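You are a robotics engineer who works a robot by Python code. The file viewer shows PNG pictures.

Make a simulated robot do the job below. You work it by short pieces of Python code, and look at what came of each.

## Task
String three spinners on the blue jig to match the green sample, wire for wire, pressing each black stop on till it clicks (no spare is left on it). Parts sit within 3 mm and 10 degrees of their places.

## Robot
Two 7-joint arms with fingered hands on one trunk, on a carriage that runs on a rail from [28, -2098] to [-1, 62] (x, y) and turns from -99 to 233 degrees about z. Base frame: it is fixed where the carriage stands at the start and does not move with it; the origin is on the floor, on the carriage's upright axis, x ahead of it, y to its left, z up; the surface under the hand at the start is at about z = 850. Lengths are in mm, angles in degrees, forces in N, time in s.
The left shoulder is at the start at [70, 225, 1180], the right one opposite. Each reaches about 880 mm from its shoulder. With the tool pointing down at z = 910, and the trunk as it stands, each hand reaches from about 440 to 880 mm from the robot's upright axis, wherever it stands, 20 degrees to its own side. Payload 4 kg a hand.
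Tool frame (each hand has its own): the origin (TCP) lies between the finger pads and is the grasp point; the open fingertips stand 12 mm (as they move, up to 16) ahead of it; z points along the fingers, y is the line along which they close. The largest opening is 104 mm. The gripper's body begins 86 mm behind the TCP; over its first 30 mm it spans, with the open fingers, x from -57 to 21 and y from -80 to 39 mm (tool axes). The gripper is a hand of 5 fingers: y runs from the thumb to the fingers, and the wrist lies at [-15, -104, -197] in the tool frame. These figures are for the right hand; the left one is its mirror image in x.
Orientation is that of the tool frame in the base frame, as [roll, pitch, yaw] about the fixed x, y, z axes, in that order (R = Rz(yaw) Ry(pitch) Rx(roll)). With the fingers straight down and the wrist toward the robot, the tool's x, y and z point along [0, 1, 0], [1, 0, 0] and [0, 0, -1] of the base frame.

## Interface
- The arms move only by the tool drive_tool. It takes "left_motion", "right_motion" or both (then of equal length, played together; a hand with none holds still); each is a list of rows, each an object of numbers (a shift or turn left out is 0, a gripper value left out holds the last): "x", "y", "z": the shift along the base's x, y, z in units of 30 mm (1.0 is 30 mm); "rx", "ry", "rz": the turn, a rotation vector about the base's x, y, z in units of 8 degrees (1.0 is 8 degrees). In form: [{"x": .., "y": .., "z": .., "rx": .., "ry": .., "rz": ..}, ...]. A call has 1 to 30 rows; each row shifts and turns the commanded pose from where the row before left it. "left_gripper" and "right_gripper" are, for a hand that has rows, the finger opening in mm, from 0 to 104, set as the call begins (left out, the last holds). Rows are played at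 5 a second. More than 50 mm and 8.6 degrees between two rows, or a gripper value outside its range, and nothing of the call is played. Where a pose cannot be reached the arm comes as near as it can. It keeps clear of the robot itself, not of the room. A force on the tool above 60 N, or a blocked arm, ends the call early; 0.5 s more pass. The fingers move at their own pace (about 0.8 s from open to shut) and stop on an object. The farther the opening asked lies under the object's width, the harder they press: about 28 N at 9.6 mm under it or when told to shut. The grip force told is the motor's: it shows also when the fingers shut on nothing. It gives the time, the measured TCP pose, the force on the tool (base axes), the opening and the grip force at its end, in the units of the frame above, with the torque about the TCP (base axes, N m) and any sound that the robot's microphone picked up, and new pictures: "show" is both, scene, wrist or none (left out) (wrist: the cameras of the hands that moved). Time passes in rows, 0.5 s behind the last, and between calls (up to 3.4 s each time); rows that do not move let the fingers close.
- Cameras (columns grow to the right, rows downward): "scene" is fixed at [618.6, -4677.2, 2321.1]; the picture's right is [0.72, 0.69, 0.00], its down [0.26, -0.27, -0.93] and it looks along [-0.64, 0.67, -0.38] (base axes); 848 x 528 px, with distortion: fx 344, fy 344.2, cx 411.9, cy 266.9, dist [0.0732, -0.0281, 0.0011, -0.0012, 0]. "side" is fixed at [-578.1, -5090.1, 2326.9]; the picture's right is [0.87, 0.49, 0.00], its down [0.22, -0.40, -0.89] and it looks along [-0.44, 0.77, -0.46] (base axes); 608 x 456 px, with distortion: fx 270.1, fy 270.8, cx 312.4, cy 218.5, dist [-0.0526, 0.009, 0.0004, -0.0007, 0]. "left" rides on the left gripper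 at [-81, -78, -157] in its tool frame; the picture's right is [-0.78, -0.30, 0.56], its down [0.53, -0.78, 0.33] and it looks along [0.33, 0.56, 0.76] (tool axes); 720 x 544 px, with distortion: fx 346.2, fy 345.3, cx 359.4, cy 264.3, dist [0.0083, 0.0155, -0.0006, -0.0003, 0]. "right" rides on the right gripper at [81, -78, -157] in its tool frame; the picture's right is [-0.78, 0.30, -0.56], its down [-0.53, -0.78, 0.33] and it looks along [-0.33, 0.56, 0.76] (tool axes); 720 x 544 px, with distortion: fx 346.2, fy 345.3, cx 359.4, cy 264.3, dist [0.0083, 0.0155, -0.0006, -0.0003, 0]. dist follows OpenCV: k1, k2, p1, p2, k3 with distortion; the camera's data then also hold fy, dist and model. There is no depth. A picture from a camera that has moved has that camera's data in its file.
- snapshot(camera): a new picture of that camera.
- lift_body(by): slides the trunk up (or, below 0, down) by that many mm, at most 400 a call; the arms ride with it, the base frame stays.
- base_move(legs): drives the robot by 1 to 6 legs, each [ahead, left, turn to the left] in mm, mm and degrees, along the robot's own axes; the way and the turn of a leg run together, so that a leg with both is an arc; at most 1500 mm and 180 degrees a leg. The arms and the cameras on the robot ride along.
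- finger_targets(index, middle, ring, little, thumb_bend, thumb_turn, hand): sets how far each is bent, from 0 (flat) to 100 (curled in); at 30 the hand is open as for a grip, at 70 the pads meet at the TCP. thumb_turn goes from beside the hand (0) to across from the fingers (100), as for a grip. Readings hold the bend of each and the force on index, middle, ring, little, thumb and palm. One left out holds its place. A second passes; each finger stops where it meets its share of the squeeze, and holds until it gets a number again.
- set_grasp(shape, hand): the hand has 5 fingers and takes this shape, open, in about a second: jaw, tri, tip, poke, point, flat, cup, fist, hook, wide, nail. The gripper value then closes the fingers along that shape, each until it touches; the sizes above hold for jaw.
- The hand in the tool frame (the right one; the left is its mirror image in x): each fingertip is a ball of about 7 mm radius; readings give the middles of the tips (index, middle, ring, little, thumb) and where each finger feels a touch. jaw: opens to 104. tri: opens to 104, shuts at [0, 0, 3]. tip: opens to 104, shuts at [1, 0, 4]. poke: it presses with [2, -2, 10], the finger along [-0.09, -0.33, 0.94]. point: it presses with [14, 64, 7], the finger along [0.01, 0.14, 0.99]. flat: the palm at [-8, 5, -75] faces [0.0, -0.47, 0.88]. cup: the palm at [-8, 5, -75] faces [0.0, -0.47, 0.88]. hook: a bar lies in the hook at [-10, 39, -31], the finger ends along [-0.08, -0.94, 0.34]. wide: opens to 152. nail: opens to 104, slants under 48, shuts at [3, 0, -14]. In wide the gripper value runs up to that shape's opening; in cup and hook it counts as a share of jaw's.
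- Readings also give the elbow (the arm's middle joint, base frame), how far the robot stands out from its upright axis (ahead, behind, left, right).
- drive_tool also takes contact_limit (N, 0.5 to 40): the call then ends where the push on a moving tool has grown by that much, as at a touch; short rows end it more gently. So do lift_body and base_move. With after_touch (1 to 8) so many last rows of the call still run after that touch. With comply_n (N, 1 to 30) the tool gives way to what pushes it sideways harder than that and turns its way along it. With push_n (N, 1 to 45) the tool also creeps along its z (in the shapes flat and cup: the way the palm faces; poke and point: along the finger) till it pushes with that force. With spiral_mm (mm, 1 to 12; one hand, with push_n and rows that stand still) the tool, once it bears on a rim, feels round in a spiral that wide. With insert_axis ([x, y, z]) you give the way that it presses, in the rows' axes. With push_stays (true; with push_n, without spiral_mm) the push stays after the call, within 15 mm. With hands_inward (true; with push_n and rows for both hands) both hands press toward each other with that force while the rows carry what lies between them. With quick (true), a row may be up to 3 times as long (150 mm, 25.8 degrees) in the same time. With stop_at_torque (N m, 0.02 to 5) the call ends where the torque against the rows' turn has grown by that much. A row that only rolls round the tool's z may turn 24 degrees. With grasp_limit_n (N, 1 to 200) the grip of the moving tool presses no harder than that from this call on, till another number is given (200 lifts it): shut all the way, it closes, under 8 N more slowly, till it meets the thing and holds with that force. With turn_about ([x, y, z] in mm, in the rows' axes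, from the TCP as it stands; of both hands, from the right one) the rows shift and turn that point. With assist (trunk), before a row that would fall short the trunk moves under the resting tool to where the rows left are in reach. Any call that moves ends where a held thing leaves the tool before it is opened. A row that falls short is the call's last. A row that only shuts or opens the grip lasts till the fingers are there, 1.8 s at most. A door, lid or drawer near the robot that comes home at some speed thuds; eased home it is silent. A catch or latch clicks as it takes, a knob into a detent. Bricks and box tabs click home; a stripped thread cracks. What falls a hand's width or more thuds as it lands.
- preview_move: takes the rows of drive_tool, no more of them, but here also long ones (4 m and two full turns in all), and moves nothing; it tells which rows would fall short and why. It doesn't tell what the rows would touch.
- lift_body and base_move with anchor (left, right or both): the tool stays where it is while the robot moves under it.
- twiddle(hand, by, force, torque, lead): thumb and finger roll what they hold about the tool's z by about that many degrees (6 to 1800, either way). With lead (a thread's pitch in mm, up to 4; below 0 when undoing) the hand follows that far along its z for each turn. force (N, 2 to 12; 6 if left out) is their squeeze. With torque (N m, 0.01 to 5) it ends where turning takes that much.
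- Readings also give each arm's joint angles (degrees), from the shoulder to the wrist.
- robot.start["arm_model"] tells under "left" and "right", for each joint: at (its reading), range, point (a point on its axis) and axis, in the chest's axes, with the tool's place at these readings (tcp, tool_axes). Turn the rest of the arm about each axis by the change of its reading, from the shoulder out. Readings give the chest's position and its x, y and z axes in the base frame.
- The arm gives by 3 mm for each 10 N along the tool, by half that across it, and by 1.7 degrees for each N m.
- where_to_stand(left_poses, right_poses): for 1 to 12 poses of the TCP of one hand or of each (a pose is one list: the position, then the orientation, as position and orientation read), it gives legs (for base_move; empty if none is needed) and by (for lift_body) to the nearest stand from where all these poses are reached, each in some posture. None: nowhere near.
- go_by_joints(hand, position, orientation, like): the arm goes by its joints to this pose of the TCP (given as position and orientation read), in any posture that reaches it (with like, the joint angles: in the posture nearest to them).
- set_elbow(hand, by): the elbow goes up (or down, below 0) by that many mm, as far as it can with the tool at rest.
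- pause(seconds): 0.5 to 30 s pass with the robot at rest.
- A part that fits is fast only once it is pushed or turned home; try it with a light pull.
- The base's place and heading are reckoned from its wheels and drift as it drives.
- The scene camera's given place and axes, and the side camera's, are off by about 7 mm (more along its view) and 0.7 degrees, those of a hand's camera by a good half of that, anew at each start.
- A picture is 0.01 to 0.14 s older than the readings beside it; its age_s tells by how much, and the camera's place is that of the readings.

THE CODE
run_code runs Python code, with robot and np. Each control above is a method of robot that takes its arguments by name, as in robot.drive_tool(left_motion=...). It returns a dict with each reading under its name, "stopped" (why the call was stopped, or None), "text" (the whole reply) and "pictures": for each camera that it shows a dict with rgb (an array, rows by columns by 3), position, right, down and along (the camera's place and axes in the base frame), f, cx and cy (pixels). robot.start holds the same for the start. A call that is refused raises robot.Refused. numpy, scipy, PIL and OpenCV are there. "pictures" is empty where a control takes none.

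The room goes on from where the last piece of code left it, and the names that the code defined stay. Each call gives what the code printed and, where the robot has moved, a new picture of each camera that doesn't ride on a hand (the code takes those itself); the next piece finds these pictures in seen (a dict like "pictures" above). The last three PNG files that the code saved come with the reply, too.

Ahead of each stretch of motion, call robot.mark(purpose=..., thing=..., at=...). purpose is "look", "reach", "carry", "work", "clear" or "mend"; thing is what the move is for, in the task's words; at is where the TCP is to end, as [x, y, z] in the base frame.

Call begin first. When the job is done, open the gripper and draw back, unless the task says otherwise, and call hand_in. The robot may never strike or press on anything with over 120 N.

Request:
begin()

```text
The code runs in /workdir/runs/start0.
clock: 0.0
left_position: [359.8, 394.6, 1294.5]
left_orientation: [-180.0, 0.0, 90.0]
left_contact_force: [0.6, -0.9, -0.6]
left_ft_torque: [0.02, 0.03, 0.0]
left_finger_gap: 103.8
left_finger_force: 0.0
left_shape: jaw
left_bend: [30.0, 30.0, 30.0, 30.0, 30.0, 97.0]
left_finger forces: [0.0, 0.1, 0.1, 0.1, 0.0, 0.0]
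left_fingertips: [[-6.5, 58.8, 3.7], [10.7, 59.0, 4.1], [27.9, 59.3, -0.5], [43.3, 57.5, -19.1], [0.4, -58.7, 1.6]]
left_joint angles: [23.7, 109.7, 24.9, 111.1, 111.8, -92.8, 28.2]
left_elbow: [39.7, 540.2, 1300.7]
right_position: [522.3, 15.6, 1230.8]
right_orientation: [179.9, -0.1, 90.1]
right_contact_force: [0.1, 0.1, -0.6]
right_ft_torque: [0.01, 0.0, -0.01]
right_finger_gap: 103.3
right_finger_force: 0.0
right_shape: jaw
right_bend: [30.0, 30.0, 30.0, 30.0, 30.0, 97.0]
right_finger forces: [0.1, 0.0, 0.0, 0.0, 0.1, 0.1]
right_fingertips: [[5.7, 57.1, 3.1], [-11.5, 59.3, 3.7], [-27.7, 58.9, -0.2], [-42.6, 57.4, -19.4], [-0.7, -59.8, 2.0]]
right_joint angles: [125.6, 17.1, -90.0, 93.1, -91.4, 89.6, -103.9]
right_elbow: [338.1, -306.5, 1375.4]
trunk travel left (down, up): [-675.0, 265.0]
robot x, y, heading: [-2.5, 2.3, 0.3]
stands out: [598.0, 228.0, 618.0, 2320.0]
chest position: [0.0, 0.0, 1179.5]
chest axes: [[1.0, 0.0, 0.0], [0.0, 1.0, 0.0], [0.0, 0.0, 1.0]]
at 0 s; pictures: scene, side
```

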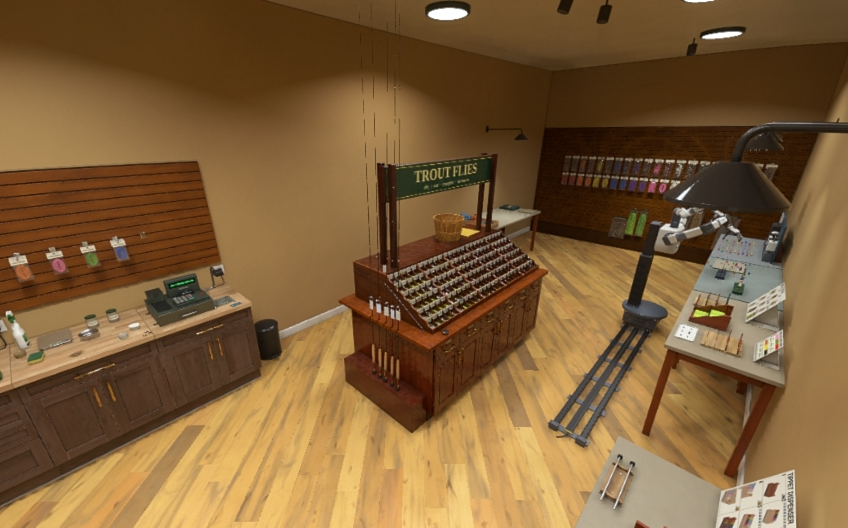

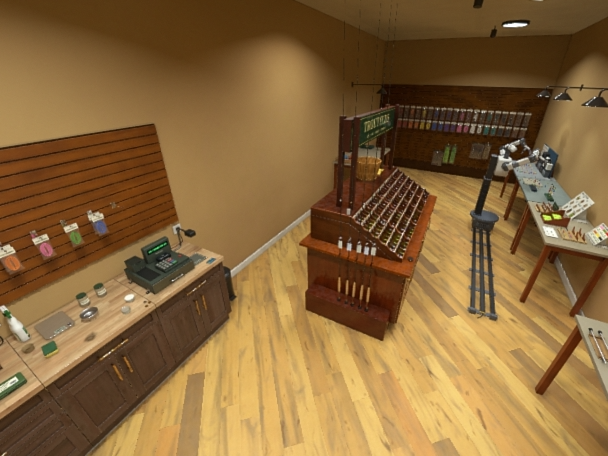

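```python
from PIL import Image
import cv2, json
print(robot.start.keys())
print(robot.start['arm_model'])
P={}
for c in ['left','right','scene']:
    r=robot.snapshot(camera=c)
    p=r['pictures'][c]; P[c]=p
    print({k:v for k,v in p.items() if k!='rgb'})
Image.fromarray(P['left']['rgb']).save('l.png'); Image.fromarray(P['right']['rgb']).save('r.png')
Image.fromarray(P['scene']['rgb'][180:400,620:848]).resize((912,880),Image.LANCZOS).save('s.png')
```

```text
dict_keys(['stopped', 'text', 'clock', 'left_position', 'left_orientation', 'left_contact_force', 'left_ft_torque', 'left_finger_gap', 'left_finger_force', 'left_shape', 'left_bend', 'left_finger forces', 'left_fingertips', 'left_joint angles', 'left_elbow', 'right_position', 'right_orientation', 'right_contact_force', 'right_ft_torque', 'right_finger_gap', 'right_finger_force', 'right_shape', 'right_bend', 'right_finger forces', 'right_fingertips', 'right_joint angles', 'right_elbow', 'trunk travel left (down, up)', 'robot x, y, heading', 'stands out', 'chest position', 'chest axes', 'pictures', 'arm_model'])
{'left': {'at': [23.73, 109.71, 24.95, 111.08, 111.76, -92.76, 28.2], 'range': [[-66.0, 170.0], [-23.0, 147.0], [-147.0, 147.0], [2.0, 144.0], [-164.0, 164.0], [-115.0, 115.0], [-172.0, 172.0]], 'point': [[70.0, 155.0, 0.0], [70.0, 225.0, 0.0], [56.1, 321.0, 31.5], [37.2, 542.2, 119.6], [108.5, 510.5, 188.8], [255.2, 407.9, 312.5], [288.3, 407.9, 268.6]], 'axis': [[0.0, -1.0, 0.0], [0.9154, 0.0, 0.4025], [0.1358, -0.9414, -0.3088], [0.7297, 0.3058, -0.6115], [-0.6741, 0.4713, -0.5687], [-0.3767, -0.8817, -0.2842], [-0.6022, -0.0001, 0.7984]], 'slides': [False, False, False, False, False, False, False], 'tcp': [359.8, 392.9, 115.3], 'tool_axes': [[-0.0006, 1.0, -0.0004], [1.0, 0.0006, 0.0004], [0.0004, -0.0004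, -1.0]]}, 'right': {'at': [125.57, 17.08, -90.04, 93.15, -91.39, 89.61, -103.93], 'range': [[-66.0, 170.0], [-23.0, 147.0], [-147.0, 147.0], [2.0, 144.0], [-164.0, 164.0], [-115.0, 115.0], [-172.0, 172.0]], 'point': [[70.0, -155.0, 0.0], [70.0, -225.0, 0.0], [149.3, -255.0, 56.7], [339.1, -305.8, 192.5], [375.0, -211.2, 218.0], [417.7, 0.0, 248.4], [450.8, 0.0, 204.5]], 'axis': [[0.0, -1.0, 0.0], [0.5817, 0.0, -0.8134], [0.7775, -0.2937, 0.556], [-0.5815, 0.0007, 0.8135], [0.1963, 0.9706, 0.1395], [-0.7751, 0.2407, -0.5841], [0.6018, 0.0001, -0.7986]], 'slides': [False, False, False, False, False, False, False], 'tcp': [522.2, 15.0, 51.2], 'tool_axes': [[-0.0001, 1.0, 0.0], [1.0, 0.0001, 0.0], [0.0, 0.0, -1.0]]}}
{'position': array([ 281.4,  312.4, 1453.2]), 'right': array([-0.295 , -0.7764, -0.557 ]), 'down': array([-0.7776,  0.5338, -0.3322]), 'along': array([ 0.5553,  0.3351, -0.7612]), 'f': 346.2, 'cx': 359.4, 'cy': 264.3, 'fy': 345.3, 'dist': array([ 0.0083,  0.0155, -0.0006, -0.0003,  0.    ]), 'model': 'radial', 'age_s': 0.032}
{'position': array([ 444.8,   95.6, 1387.4]), 'right': array([ 0.2944, -0.7775,  0.5557]), 'down': array([-0.7786, -0.5323, -0.3323]), 'along': array([ 0.5542, -0.3348, -0.7621]), 'f': 346.2, 'cx': 359.4, 'cy': 264.3, 'fy': 345.3, 'dist': array([ 0.0083,  0.0155, -0.0006, -0.0003,  0.    ]), 'model': 'radial', 'age_s': 0.03}
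{'position': array([  618.6, -4677.2,  2321.1]), 'right': array([0.721, 0.693, 0.   ]), 'down': array([ 0.26  , -0.2705, -0.9269]), 'along': array([-0.6423,  0.6683, -0.3752]), 'f': 344.0, 'cx': 411.9, 'cy': 266.9, 'fy': 344.2, 'dist': array([ 0.0732, -0.0281,  0.0011, -0.0012,  0.    ]), 'model': 'radial', 'age_s': 0.042}
at 0 s; pictures: l.png, r.png, s.png
```

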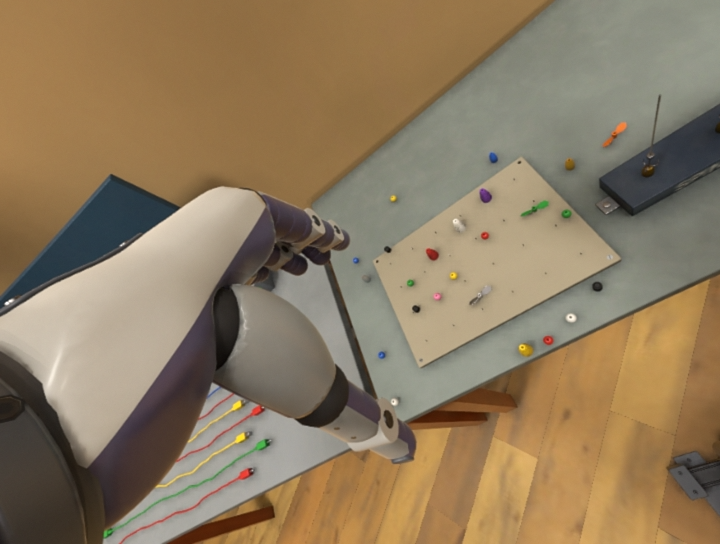

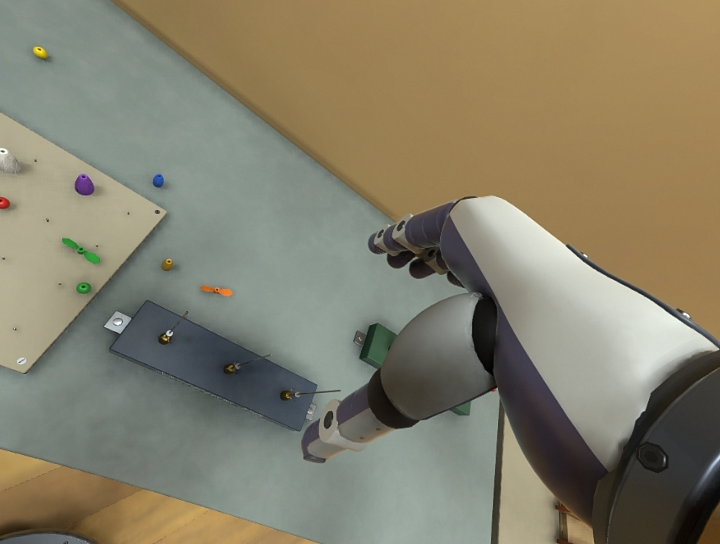

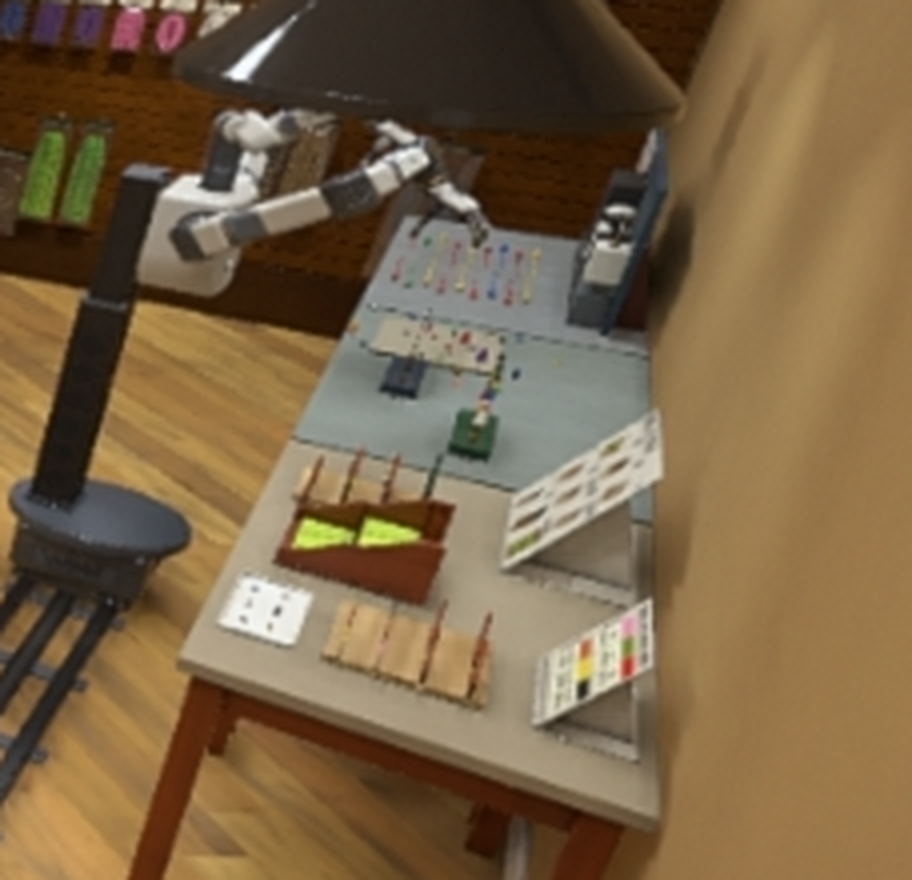

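```python
from scipy.spatial.transform import Rotation as Rot
def Kd(p):
    return np.array([[p['f'],0,p['cx']],[0,p.get('fy',p['f']),p['cy']],[0,0,1.]]), np.array(p['dist'],float)
def Rc(p): return np.array([p['right'],p['down'],p['along']],float)
def proj(p,X):
    X=np.atleast_2d(np.array(X,float)); c=(X-p['position'])@Rc(p).T
    x=c[:,0]/c[:,2]; y=c[:,1]/c[:,2]; k1,k2,p1,p2,k3=p['dist']; r2=x*x+y*y
    d=1+k1*r2+k2*r2*r2+k3*r2**3
    xd=x*d+2*p1*x*y+p2*(r2+2*x*x); yd=y*d+p1*(r2+2*y*y)+2*p2*x*y
    uv=np.stack([p['f']*xd+p['cx'],p['fy']*yd+p['cy']],1)
    uv[c[:,2]<=0]=-1e4
    return uv
def ray(p,uv):
    K,D=Kd(p); n=cv2.undistortPoints(np.array([[uv]],float),K,D)[0,0]
    d=np.array([n[0],n[1],1])@Rc(p); return d/np.linalg.norm(d)
def onz(p,uv,z):
    d=ray(p,uv); return p['position']+d*(z-p['position'][2])/d[2]
def tri(obs):
    A=np.zeros((3,3));b=np.zeros(3)
    for p,uv in obs:
        d=ray(p,uv);M=np.eye(3)-np.outer(d,d);A+=M;b+=M@p['position']
    X=np.linalg.solve(A,b)
    return X,[np.round(proj(p,X)[0]-uv,1) for p,uv in obs]
def topview(p,z,x0,x1,y0,y1,s=2,grid=50):
    xs=np.arange(x1,x0,-1/s); ys=np.arange(y1,y0,-1/s)
    XX,YY=np.meshgrid(xs,ys,indexing='ij')
    uv=proj(p,np.stack([XX.ravel(),YY.ravel(),np.full(XX.size,z)],1)).reshape(XX.shape+(2,)).astype(np.float32)
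    im=cv2.remap(p['rgb'],uv[...,0],uv[...,1],cv2.INTER_CUBIC)
    if grid:
        for x in range(int(np.ceil(x0/grid))*grid,int(x1),grid):
            r=int((x1-x)*s); cv2.line(im,(0,r),(8,r),(255,255,0),1); cv2.putText(im,str(x),(10,r+4),0,0.4,(255,255,0),1)
        for y in range(int(np.ceil(y0/grid))*grid,int(y1),grid):
            c=int((y1-y)*s); cv2.line(im,(c,0),(c,8),(255,255,0),1); cv2.putText(im,str(y),(c-12,20),0,0.4,(255,255,0),1)
    return im
def save(im,n): Image.fromarray(im).save(n)
def crop(p,u0,v0,u1,v1,s=4,ticks=True):
    im=cv2.resize(p['rgb'][v0:v1,u0:u1],None,fx=s,fy=s,interpolation=cv2.INTER_CUBIC)
    if ticks:
        st=10 if s>=4 else 20
        for u in range((u0//st+1)*st,u1,st):
            c=int((u-u0+.5)*s); cv2.line(im,(c,0),(c,6),(255,255,0),1)
            if u%(2*st)==0 or s>=6: cv2.putText(im,str(u),(c-12,18),0,0.4,(255,255,0),1)
        for v in range((v0//st+1)*st,v1,st):
            r=int((v-v0+.5)*s); cv2.line(im,(0,r),(6,r),(255,255,0),1)
            if v%(2*st)==0 or s>=6: cv2.putText(im,str(v),(8,r+4),0,0.4,(255,255,0),1)
    return im
L0,R0=P['left'],P['right']
for n,a,b in [('purple',(485,195),(84,184)),('blue',(493,157),(158,180)),('gold',(570,163),(168,264)),('green',(566,213),(83,288)),('orange',(615,134),(216,291)),('screw',(610,258),(21,361)),('hole',(519,162),(157,212)),('tip1',(659.5,95),(187,311))]:
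    print(n,tri([(L0,a),(R0,b)]))
save(topview(L0,850,350,900,-50,600,1.8),'l.png'); save(topview(R0,850,350,900,-400,350,1.6),'r.png')
save(crop(L0,340,120,660,420,4),'s.png')
```

```text
purple (array([675.13064116, 278.27588356, 870.28696419]), [array([-0.4, -0.2]), array([-0. ,  0.6])])
blue (array([747.55476982, 224.3649626 , 857.27715711]), [array([-0., -0.]), array([0., 0.])])
gold (array([637.86445729, 141.52728796, 862.04775128]), [array([-0.1, -0. ]), array([-0. ,  0.1])])
green (array([558.34439656, 197.99127565, 869.94502578]), [array([-0.1, -0.1]), array([0. , 0.2])])
orange (array([638.57508371,  67.69164961, 859.84587022]), [array([0.5, 0.1]), array([-0. , -0.5])])
screw (array([466.13635693, 194.22527387, 860.41651008]), [array([-1.3, -0.4]), array([-0.1,  1.6])])
hole (array([700.61050972, 196.53962423, 858.95362436]), [array([0.2, 0.1]), array([ 0. , -0.3])])
tip1 (array([ 542.44767236,   88.97542686, 1038.99528101]), [array([0.2, 0. ]), array([-0. , -0.2])])
at 0 s; pictures: l.png, r.png, s.png
```

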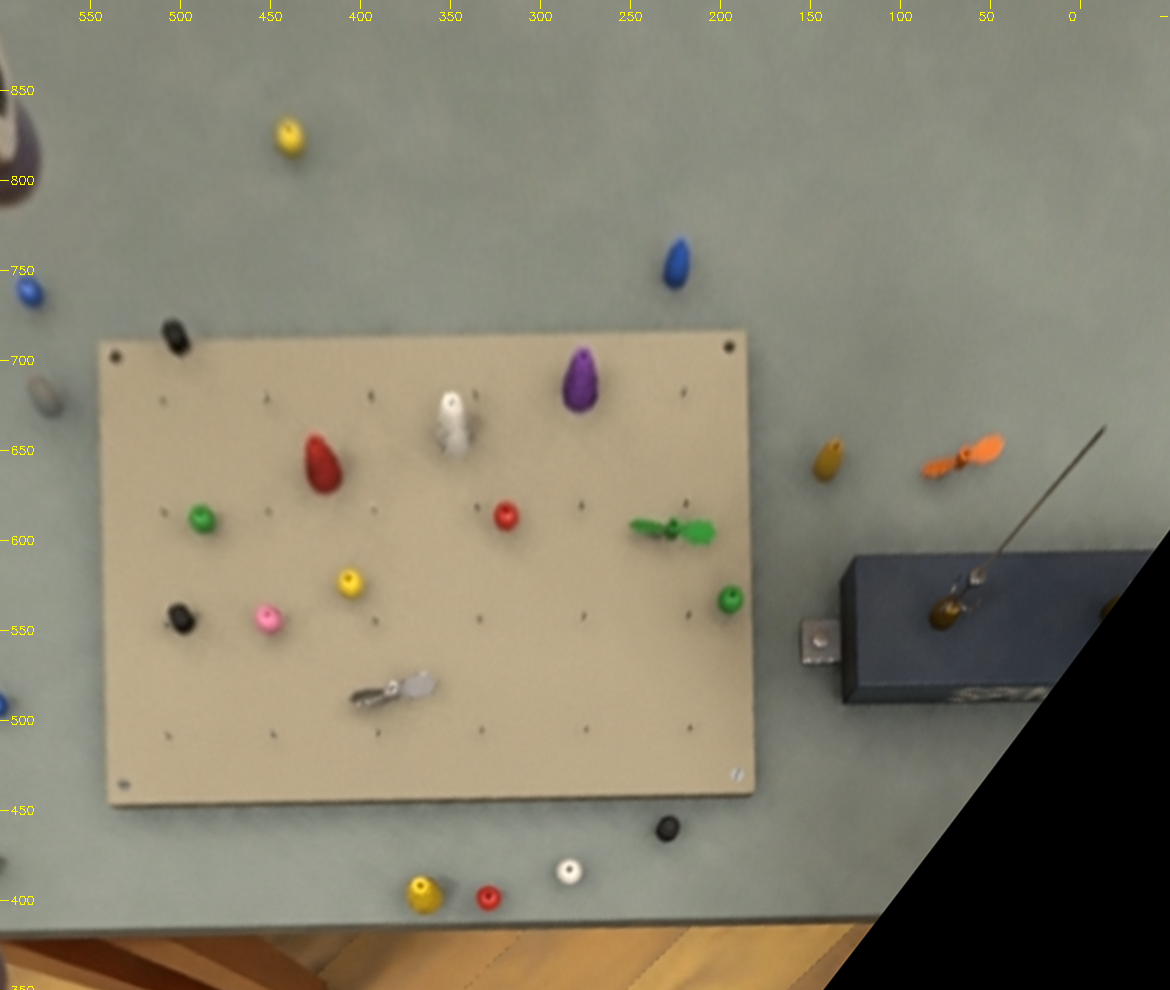

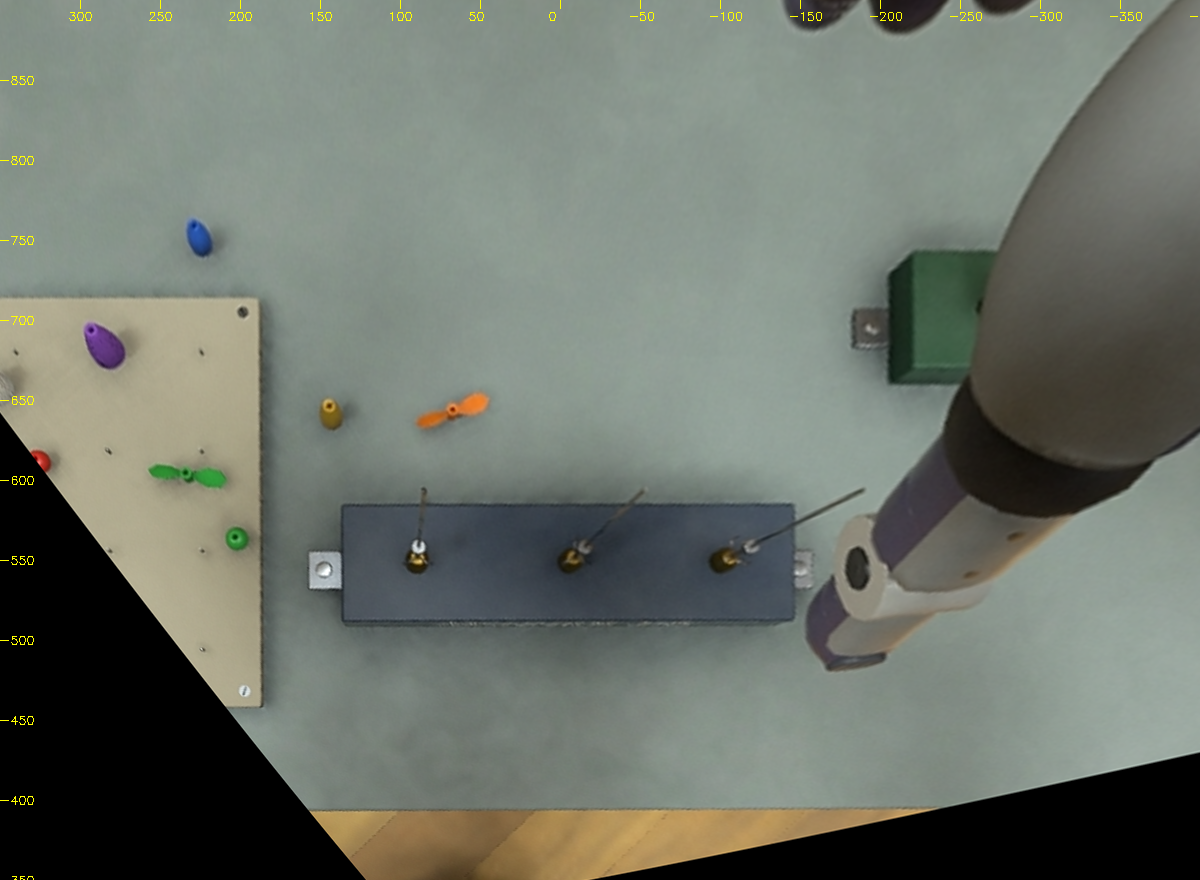

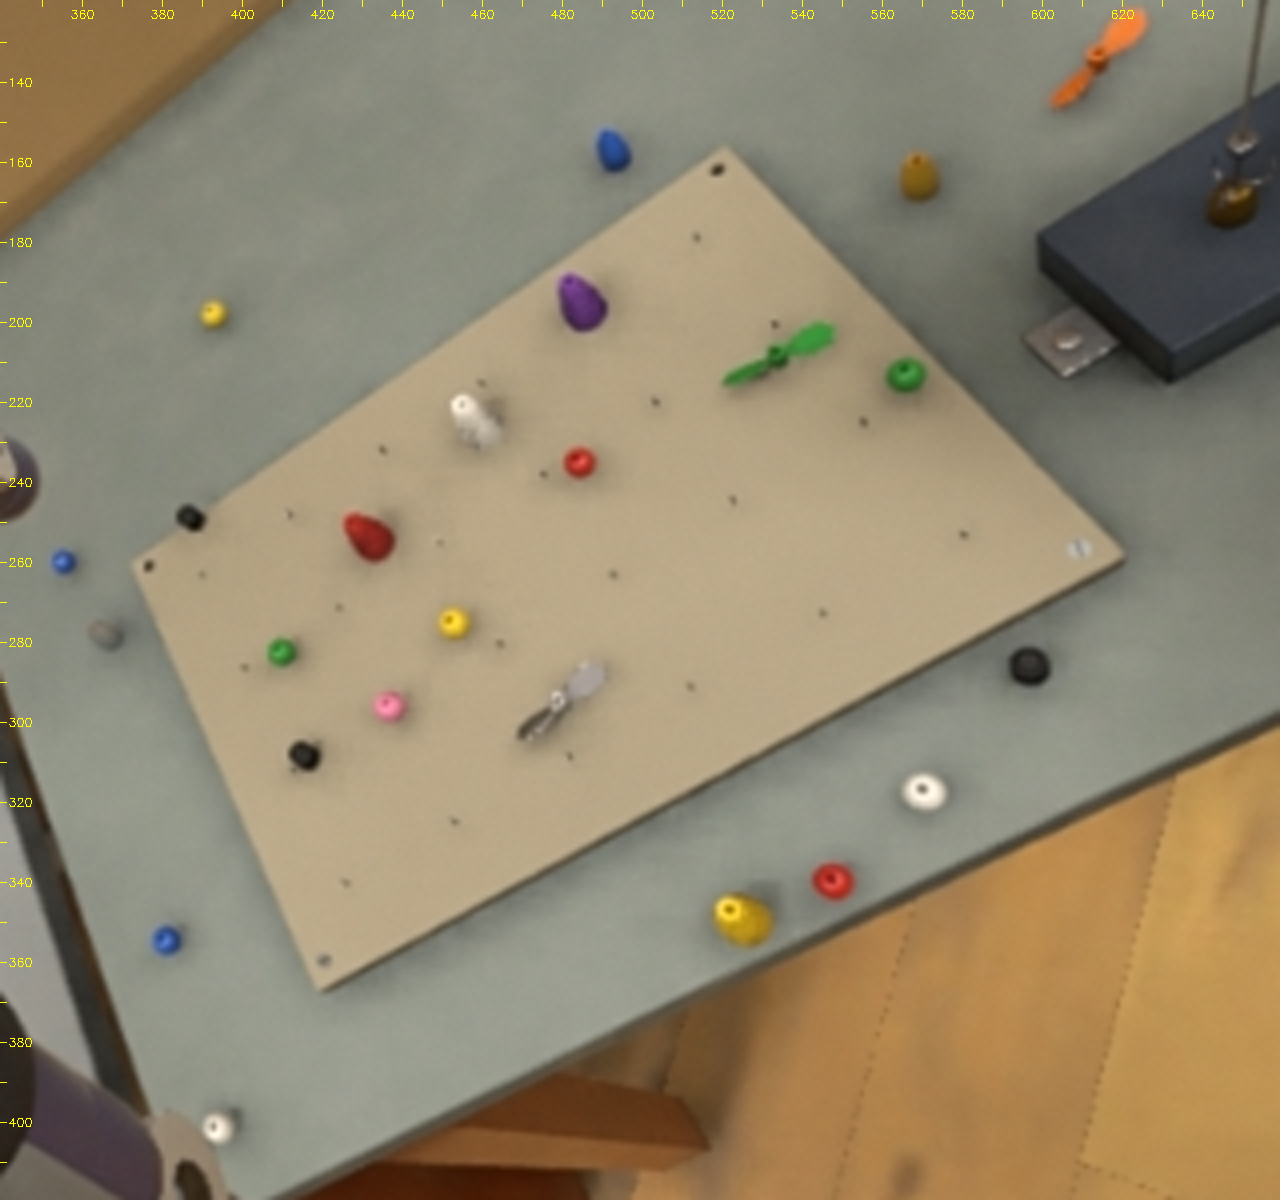

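```python
S=dict(robot.start)
def upd(r):
    global S
    S.update({k:v for k,v in r.items() if k!='pictures'}); return r
def pose(h,r=None):
    r=r or S
    return np.array(r[h+'_position'],float), Rot.from_euler('xyz',r[h+'_orientation'],degrees=True)
RD=Rot.from_euler('xyz',[180,0,90],degrees=True)
def rv(x=0,y=0,z=0): return Rot.from_rotvec(np.radians([x,y,z]))
# nominal camera mounts in the tool frame
MOUNT={}
for h,p in (('left',L0),('right',R0)):
    t,R=pose(h,robot.start)
    MOUNT[h]=(R.inv().apply(p['position']-t), Rc(p)@R.as_matrix())
    print(h,MOUNT[h])
def camat(h,t,R):
    o,M=MOUNT[h]; A=M@R.as_matrix().T
    p=dict(L0); p.pop('rgb'); p.update(position=np.array(t)+R.apply(o),right=A[0],down=A[1],along=A[2]); return p
def path_rows(h,wps,Rt=None,v=40,vend=None,n=None,rfrac=(0,1),smooth=25,t0=None,R0_=None,wmax=7.5):
    t,R=pose(h)
    if t0 is not None: t=np.array(t0,float)
    if R0_ is not None: R=R0_
    pts=np.array([t]+[np.array(w,float) for w in wps])
    seg=np.linalg.norm(np.diff(pts,axis=0),axis=1); s=np.r_[0,np.cumsum(seg)]; Ltot=max(s[-1],1e-6)
    ss=np.linspace(0,Ltot,600); D=np.stack([np.interp(ss,s,pts[:,i]) for i in range(3)],1)
    if len(pts)>2 and smooth>0:
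        k=int(smooth/Ltot*600)
        D=np.array([D[i-min(k,i,599-i):i+min(k,i,599-i)+1].mean(0) for i in range(600)])
    dr=(Rt*R.inv()).as_rotvec() if Rt is not None else np.zeros(3); ang=np.degrees(np.linalg.norm(dr))
    if n is None: n=int(max(2,np.ceil(Ltot/v)+2,np.ceil(ang/wmax/(rfrac[1]-rfrac[0]))+2))
    w=np.minimum(1,np.minimum((np.arange(n)+1)/2.5,(n-np.arange(n))/3.0)); f=np.r_[0,np.cumsum(w)]/w.sum()
    Q=np.stack([np.interp(f*Ltot,ss,D[:,i]) for i in range(3)],1)
    g=np.clip((f-rfrac[0])/(rfrac[1]-rfrac[0]),0,1)
    rows=[]
    for i in range(n):
        d=(Q[i+1]-Q[i])/30; a=np.degrees(dr*(g[i+1]-g[i]))/8
        rows.append(dict(x=float(d[0]),y=float(d[1]),z=float(d[2]),rx=float(a[0]),ry=float(a[1]),rz=float(a[2])))
    return rows
def brief(r,h):
    print(h,'t',r['clock'],'stop',r['stopped'],'pos',r[h+'_position'],'ori',r[h+'_orientation'],'F',r[h+'_contact_force'],'gap',r[h+'_finger_gap'],'gripF',r[h+'_finger_force'])
samp=np.array([[695,y,z] for y in (-245,-340,-435) for z in (880,1040)])
for t,R in [([540,-470,1060],rv(y=-25)*RD),([540,-470,1040],rv(z=15)*rv(y=-25)*RD),([560,-450,1060],rv(z=-15)*rv(y=-20)*RD),([550,-420,1050],rv(z=-20)*rv(y=-30)*RD)]:
    c=camat('right',t,R); print(t,c['position'].round(),proj(c,samp).round().tolist(),np.linalg.norm(samp-c['position'],axis=1).round())
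    print(robot.preview_move(right_motion=path_rows('right',[[530,-250,1200],t],R))['text'])
```

```text
left (array([ -82.2,  -78.4, -158.7]), array([[-0.7764, -0.295 ,  0.557 ],
       [ 0.5338, -0.7776,  0.3322],
       [ 0.3351,  0.5553,  0.7612]]))
right (array([  80.40833747,  -77.08706396, -156.5946801 ]), array([[-0.77704158,  0.29401436, -0.55654474],
       [-0.53151944, -0.78010502,  0.33001179],
       [-0.33709635,  0.55228489,  0.7624779 ]]))
[540, -470, 1060] [ 404. -390. 1169.] [[48.0, 199.0], [98.0, 37.0], [152.0, 255.0], [223.0, 129.0], [236.0, 301.0], [319.0, 199.0]] [435. 350. 413. 322. 413. 322.]
every row is in reach
right fingertips at the last pose, as now bent (base frame): [[594.0, -465.0, 1082.0], [595.0, -482.0, 1081.0], [593.0, -499.0, 1085.0], [584.0, -514.0, 1101.0], [487.0, -471.0, 1034.0]]
[540, -470, 1040] [ 388. -428. 1149.] [[141.0, 192.0], [204.0, 58.0], [212.0, 251.0], [289.0, 136.0], [278.0, 306.0], [368.0, 208.0]] [447. 374. 418. 338. 409. 326.]
right hand would fall short: row 14, 15, 16 (row 14: joint 7 at its end (1 is at the shoulder); short by 9.0 mm and 1.0 degrees; another posture of the arm reaches the last pose; with assist the robot looks for a place from which the rows are in reach)
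right fingertips at the last pose, as now bent (base frame): [[591.0, -451.0, 1062.0], [596.0, -467.0, 1062.0], [599.0, -484.0, 1065.0], [593.0, -501.0, 1082.0], [489.0, -484.0, 1014.0]]
[560, -450, 1060] [ 459. -340. 1181.] [[-29.0, 219.0], [-20.0, 12.0], [122.0, 264.0], [186.0, 125.0], [225.0, 296.0], [308.0, 192.0]] [394. 291. 382. 275. 394. 291.]
every row is in reach
right fingertips at the last pose, as now bent (base frame): [[615.0, -459.0, 1077.0], [612.0, -476.0, 1077.0], [606.0, -492.0, 1080.0], [594.0, -504.0, 1098.0], [507.0, -436.0, 1038.0]]
[550, -420, 1050] [ 441. -295. 1147.] [[-41.0, 259.0], [20.0, 50.0], [122.0, 295.0], [206.0, 149.0], [226.0, 320.0], [314.0, 207.0]] [372. 280. 371. 279. 394. 309.]
every row is in reach
right fingertips at the last pose, as now bent (base frame): [[601.0, -433.0, 1077.0], [596.0, -449.0, 1076.0], [588.0, -464.0, 1080.0], [573.0, -474.0, 1095.0], [503.0, -403.0, 1019.0]]
at 0 s; pictures: scene, side
```

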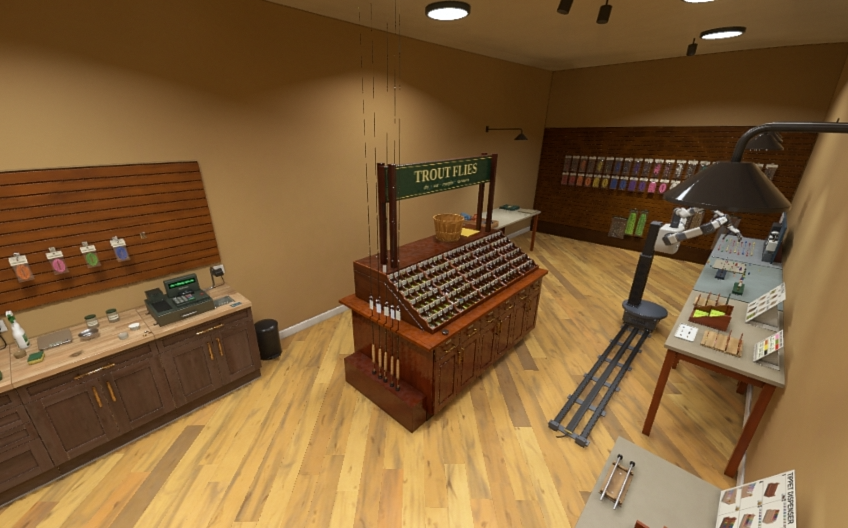

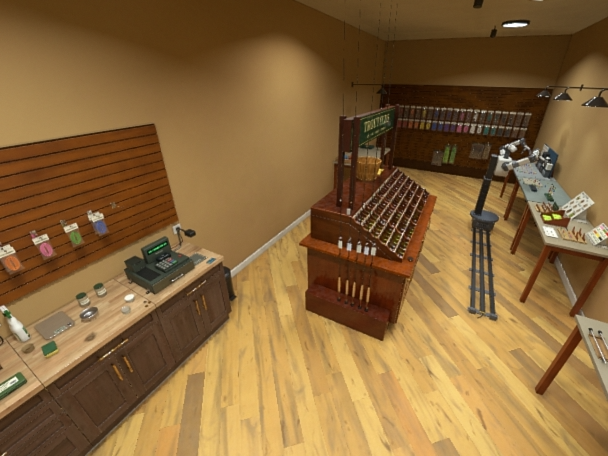

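```python
print(onz(R0,(500,450),850),onz(R0,(563,520),850))
PICS=[]
def snap(c,tag=''):
    r=upd(robot.snapshot(camera=c)); p=r['pictures'][c]
    p=dict(p); p['cam']=c; p['tag']=tag; p['S']={k:v for k,v in S.items() if k not in('text','arm_model')}
    PICS.append(p); return p
t=[570,-470,1050]; R=rv(y=-25)*RD
robot.mark(purpose='look',thing='green sample',at=t)
r=upd(robot.drive_tool(right_motion=path_rows('right',[[530,-250,1200],t],R,smooth=100)))
brief(r,'right'); print(r['text'])
R1=snap('right','sample'); save(R1['rgb'],'r.png')
```

```text
[ 637.58247233 -605.61655191  850.        ] [ 568.68890356 -826.85473613  850.        ]
right t 3.6 stop None pos [567.6, -470.1, 1048.5] ori [155.3, -0.2, 90.0] F [0.8, 0.1, 0.4] gap 103.4 gripF 0.1
clock: 3.6
left_position: [359.8, 394.4, 1294.6]
left_orientation: [-180.0, 0.0, 90.0]
left_contact_force: [-0.5, 0.3, 0.5]
left_ft_torque: [0.02, 0.02, -0.04]
left_finger_gap: 103.8
left_finger_force: 0.1
left_shape: jaw
left_bend: [30.0, 30.0, 30.0, 30.0, 30.0, 97.0]
left_finger forces: [0.0, 0.1, 0.1, 0.1, 0.0, 0.0]
left_fingertips: [[-6.5, 58.8, 3.7], [10.7, 59.0, 4.1], [27.9, 59.3, -0.5], [43.3, 57.5, -19.1], [0.4, -58.7, 1.6]]
left_joint angles: [23.8, 109.6, 24.9, 111.2, 111.6, -92.8, 28.3]
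left_elbow: [34.8, 543.5, 1299.5]
right_position: [567.6, -470.1, 1048.5]
right_orientation: [155.3, -0.2, 90.0]
right_contact_force: [0.8, 0.1, 0.4]
right_ft_torque: [-0.01, 0.0, -0.02]
right_finger_gap: 103.4
right_finger_force: 0.1
right_shape: jaw
right_bend: [30.0, 30.0, 30.0, 30.0, 30.0, 97.0]
right_finger forces: [0.1, 0.0, 0.1, 0.0, 0.0, 0.0]
right_fingertips: [[5.7, 57.1, 3.1], [-11.5, 59.3, 3.7], [-27.7, 58.9, -0.2], [-42.6, 57.4, -19.4], [-0.7, -59.8, 2.0]]
right_joint angles: [101.0, 91.5, -100.1, 109.5, -119.0, 33.9, -146.4]
right_elbow: [80.4, -562.9, 1180.5]
right joints allow a turn about the tool's z of: [340.0, -10.0]
trunk travel left (down, up): [-675.0, 265.0]
robot x, y, heading: [-2.5, 2.3, 0.3]
stands out: [634.0, 228.0, 618.0, 2320.0]
chest position: [-0.2, 0.0, 1181.8]
chest axes: [[1.0, 0.0, 0.0], [0.0, 1.0, 0.0002], [0.0, -0.0002, 1.0]]
at 4 s; pictures: scene, side, r.png
```

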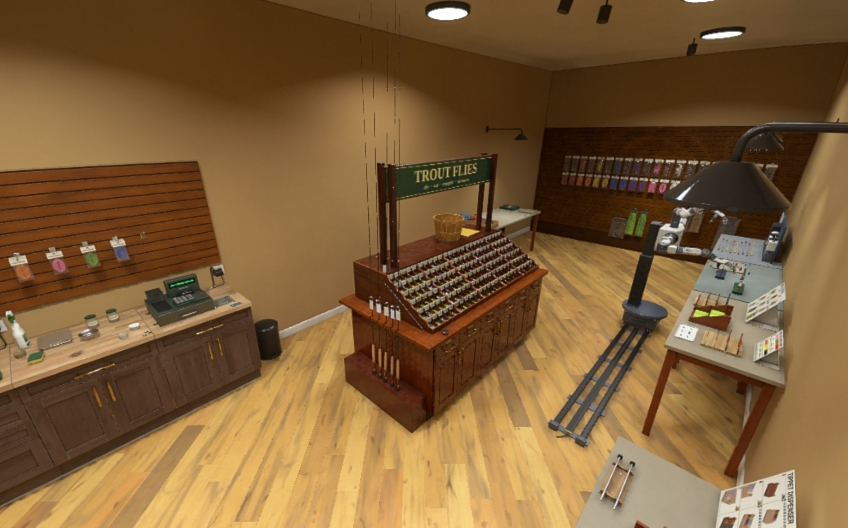

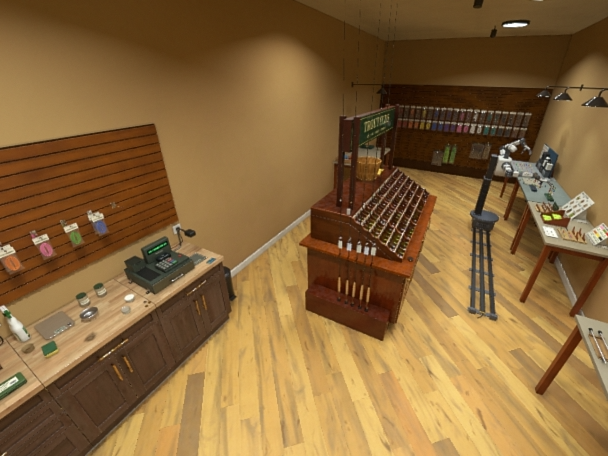

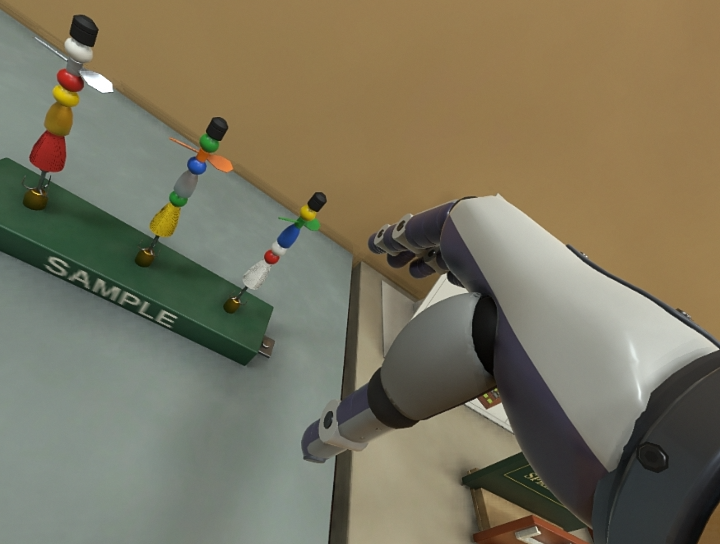

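```python
def avgsnap(c,n=6,tag=''):
    p=snap(c,tag); acc=p['rgb'].astype(float)
    for i in range(n-1):
        q=robot.snapshot(camera=c)['pictures'][c]; acc+=q['rgb']
    p['rgb']=(acc/n).round().astype(np.uint8); return p
R1=avgsnap('right',6,'sample')
def sideview(p,O,a,w,z0,z1,s=4,grid=10):
    a=np.array(a,float);a/=np.linalg.norm(a)
    zs=np.arange(z1,z0,-1/s); us=np.arange(-w,w,1/s)
    ZZ,UU=np.meshgrid(zs,us,indexing='ij')
    X=np.stack([O[0]+a[0]*UU.ravel(),O[1]+a[1]*UU.ravel(),ZZ.ravel()],1)
    uv=proj(p,X).reshape(ZZ.shape+(2,)).astype(np.float32)
    im=cv2.remap(p['rgb'],uv[...,0],uv[...,1],cv2.INTER_CUBIC)
    for z in range(int(np.ceil(z0/grid))*grid,int(z1),grid):
        r=int((z1-z)*s); cv2.line(im,(0,r),(8,r),(255,255,0),1); cv2.putText(im,str(z),(10,r+4),0,0.4,(255,255,0),1)
    for u in range(-(int(w)//grid)*grid,int(w),grid):
        c=int((u+w)*s); cv2.line(im,(c,0),(c,14 if u==0 else 7),(255,255,0),1)
    return im
def faceview(p,O,w,z0,z1,s=4,grid=10):
    d=np.array(O[:2])-p['position'][:2]; return sideview(p,O,[d[1],-d[0]],w,z0,z1,s,grid)
for uv in [(35,203),(144,261),(231,307)]: print(onz(R1,uv,878))
print(onz(R1,(245,365),850),onz(R1,(0,248),850))
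save(crop(R1,0,0,345,330,4),'r.png')
save(np.hstack([faceview(R1,onz(R1,uv,881),35,860,1070,5) for uv in [(35,201),(144.5,259),(231.5,305.5)]]),'s.png')
```

```text
[ 701.01677316 -247.36509491  878.        ]
[ 700.67912876 -339.63036791  878.        ]
[ 701.66139283 -430.8407774   878.        ]
[ 666.79453946 -474.47451186  850.        ] [ 667.38201022 -252.30882142  850.        ]
at 4 s; pictures: r.png, s.png
```

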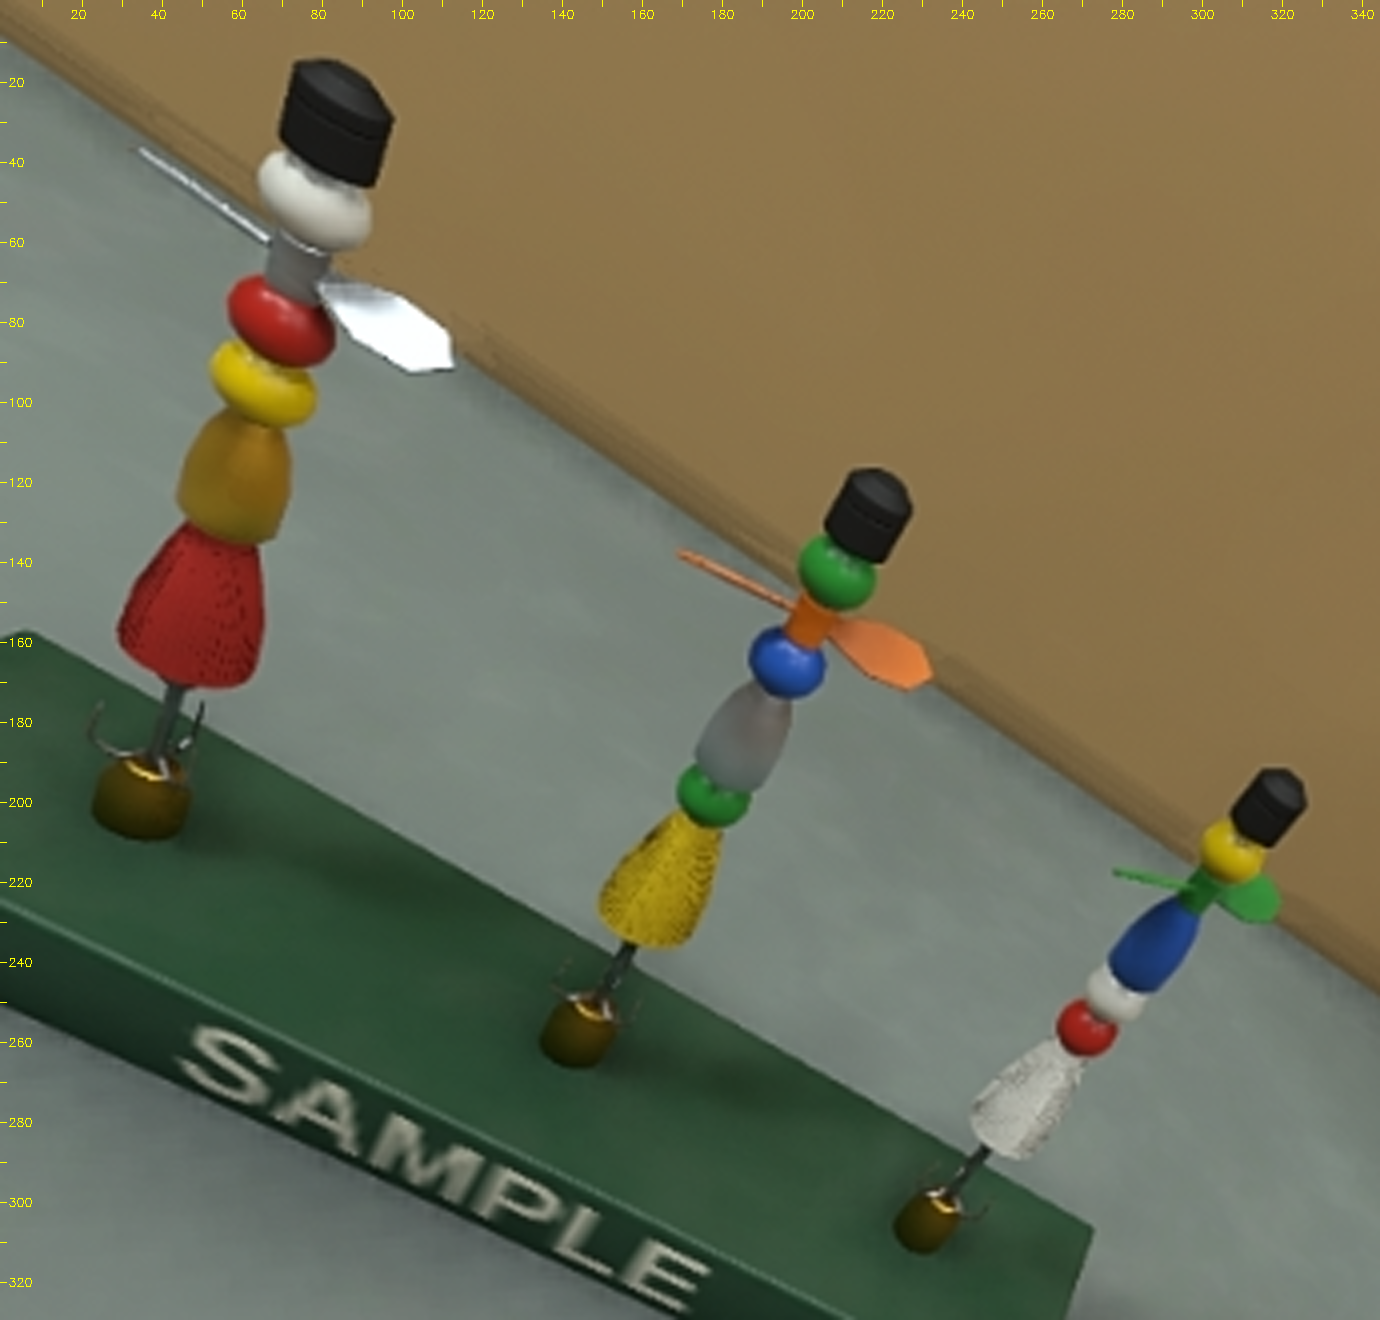

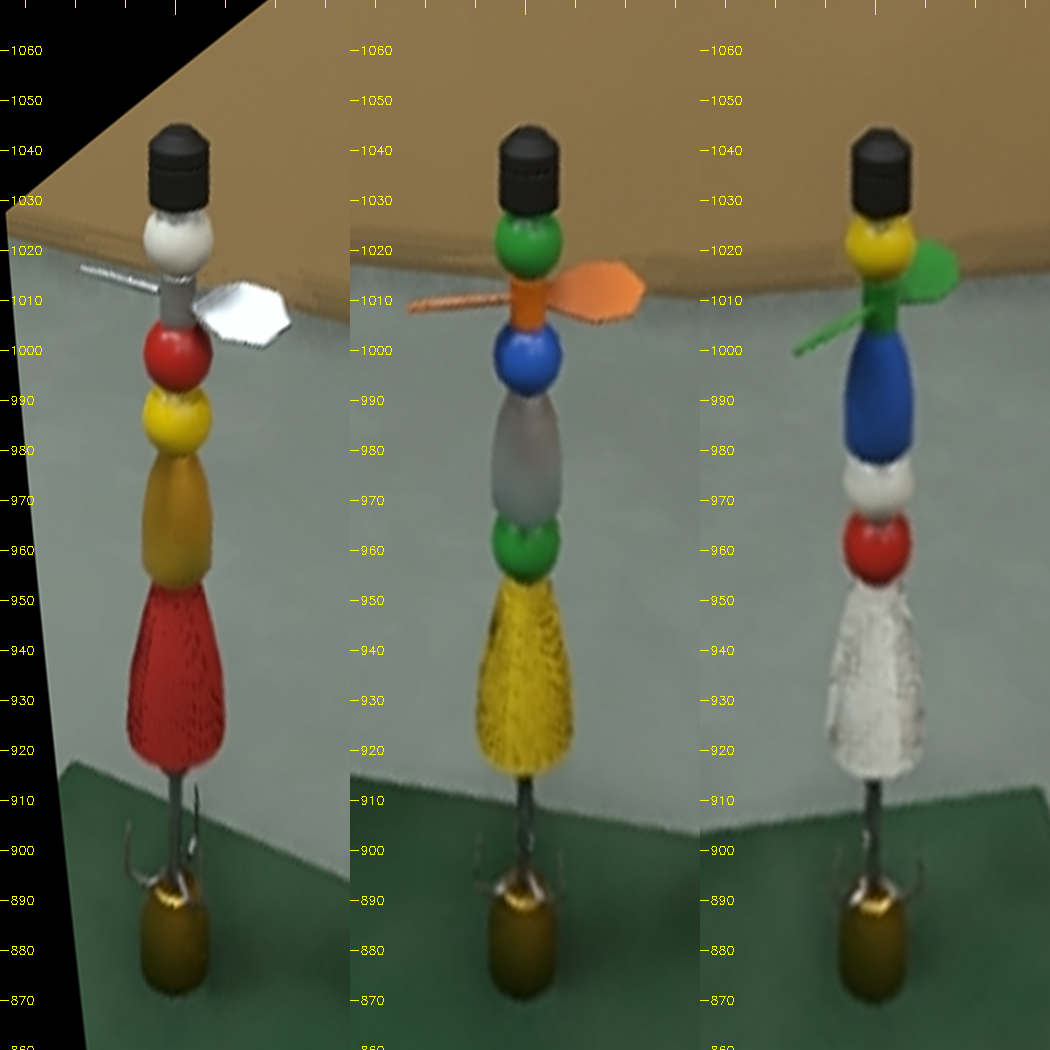

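```python
L0=avgsnap('left',6,'start')
parts0={'skirt_red':((432.5,253.5),870),'skirt_white':((458.5,225),870),'skirt_purple':((485,195.5),870),'skirt_yellow':((525,349),865),
'body_gold':((569.5,163.5),862),'body_blue':((493,157),862),'body_grey':((366,278),862),
'yellow_far':((393,198),856),'yellow_b':((453,275),862),'red_b':((484.5,235),862),'red_n':((548,340),856),'white_n':((570.5,317.5),856),'white_l':((394,401),856),
'green_r':((566,213),862),'green_l':((410,282.5),862),'blue_f':((355.5,260),856),'blue_n':((381,354.5),856),'pink':((437,296),862),
'prop_green':((533.7,208.5),861),'prop_orange':((613.7,134.3),855),'prop_silver':((478.7,295),861),
'stop_f':((387,249),864),'stop_b':((415.5,308.3),864),'stop_n':((597,286),858)}
PP={k:onz(L0,uv,z) for k,(uv,z) in parts0.items()}
for k,v in PP.items(): print(k,v.round(1))
AM=robot.start['arm_model']
def fk(h,q):
    m=AM[h]; R=np.eye(3); t=np.zeros(3); pts=[]
    for i in range(7):
        a=np.array(m['axis'][i]);a=a/np.linalg.norm(a); p=np.array(m['point'][i]); pts.append(R@p+t)
        Ri=Rot.from_rotvec(a*np.radians(q[i]-m['at'][i])).as_matrix()
        t=R@(p-Ri@p)+t; R=R@Ri
    return R@np.array(m['tcp'])+t, R@np.array(m['tool_axes']).T, np.array(pts)
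t,Rm,pts=fk('right',S['right_joint angles']); print(t+S['chest position'],Rm.round(3), S['right_position'])
print(np.linalg.norm(pts[3]-pts[1]),np.linalg.norm(pts[5]-pts[3]))
def P6(t,R): return [float(x) for x in t]+[float(x) for x in R.as_euler('xyz',degrees=True)]
print(robot.where_to_stand(left_poses=[P6(PP['yellow_far']+[0,0,4],rv(z=15)*RD),P6(PP['red_n']+[0,0,4],RD),P6(PP['white_l']+[0,0,4],rv(z=30)*RD),P6([542,-101,1060],rv(z=-30)*RD)])['text'])
```

```text
skirt_red [628.9 415.9 870. ]
skirt_white [651.  346.7 870. ]
skirt_purple [673.6 278.2 870. ]
skirt_yellow [400.5 362.8 865. ]
body_gold [637.5 142.1 862. ]
body_blue [744.  224.7 862. ]
body_grey [672.3 569.4 862. ]
yellow_far [818.7 437.2 856. ]
yellow_b [571.  403.1 862. ]
red_b [607.2 318.3 862. ]
red_n [399.8 328.1 856. ]
white_n [414.8 284.1 856. ]
white_l [418.9 607.4 856. ]
green_r [562. 196. 862.]
green_l [605.4 483.9 862. ]
blue_f [733.6 580.4 856. ]
blue_n [507.3 600.5 856. ]
pink [551.  447.7 862. ]
prop_green [600.8 227.9 861. ]
prop_orange [643.2  67.1 855. ]
prop_silver [513.3 381.6 861. ]
stop_f [703.4 498.1 864. ]
stop_b [550.7 495.  864. ]
stop_n [437.9 229.7 858. ]
[ 568.79545018 -469.92585637 1050.25773531] [[-0.001  0.908  0.418]
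 [ 1.    -0.     0.003]
 [ 0.002  0.418 -0.908]] [567.6, -470.1, 1048.5]
340.58739552163007 320.64857895169024
legs: [[0.0, 0.0, -30.0]]
by: 0.0
at 4 s; pictures: scene, side
```

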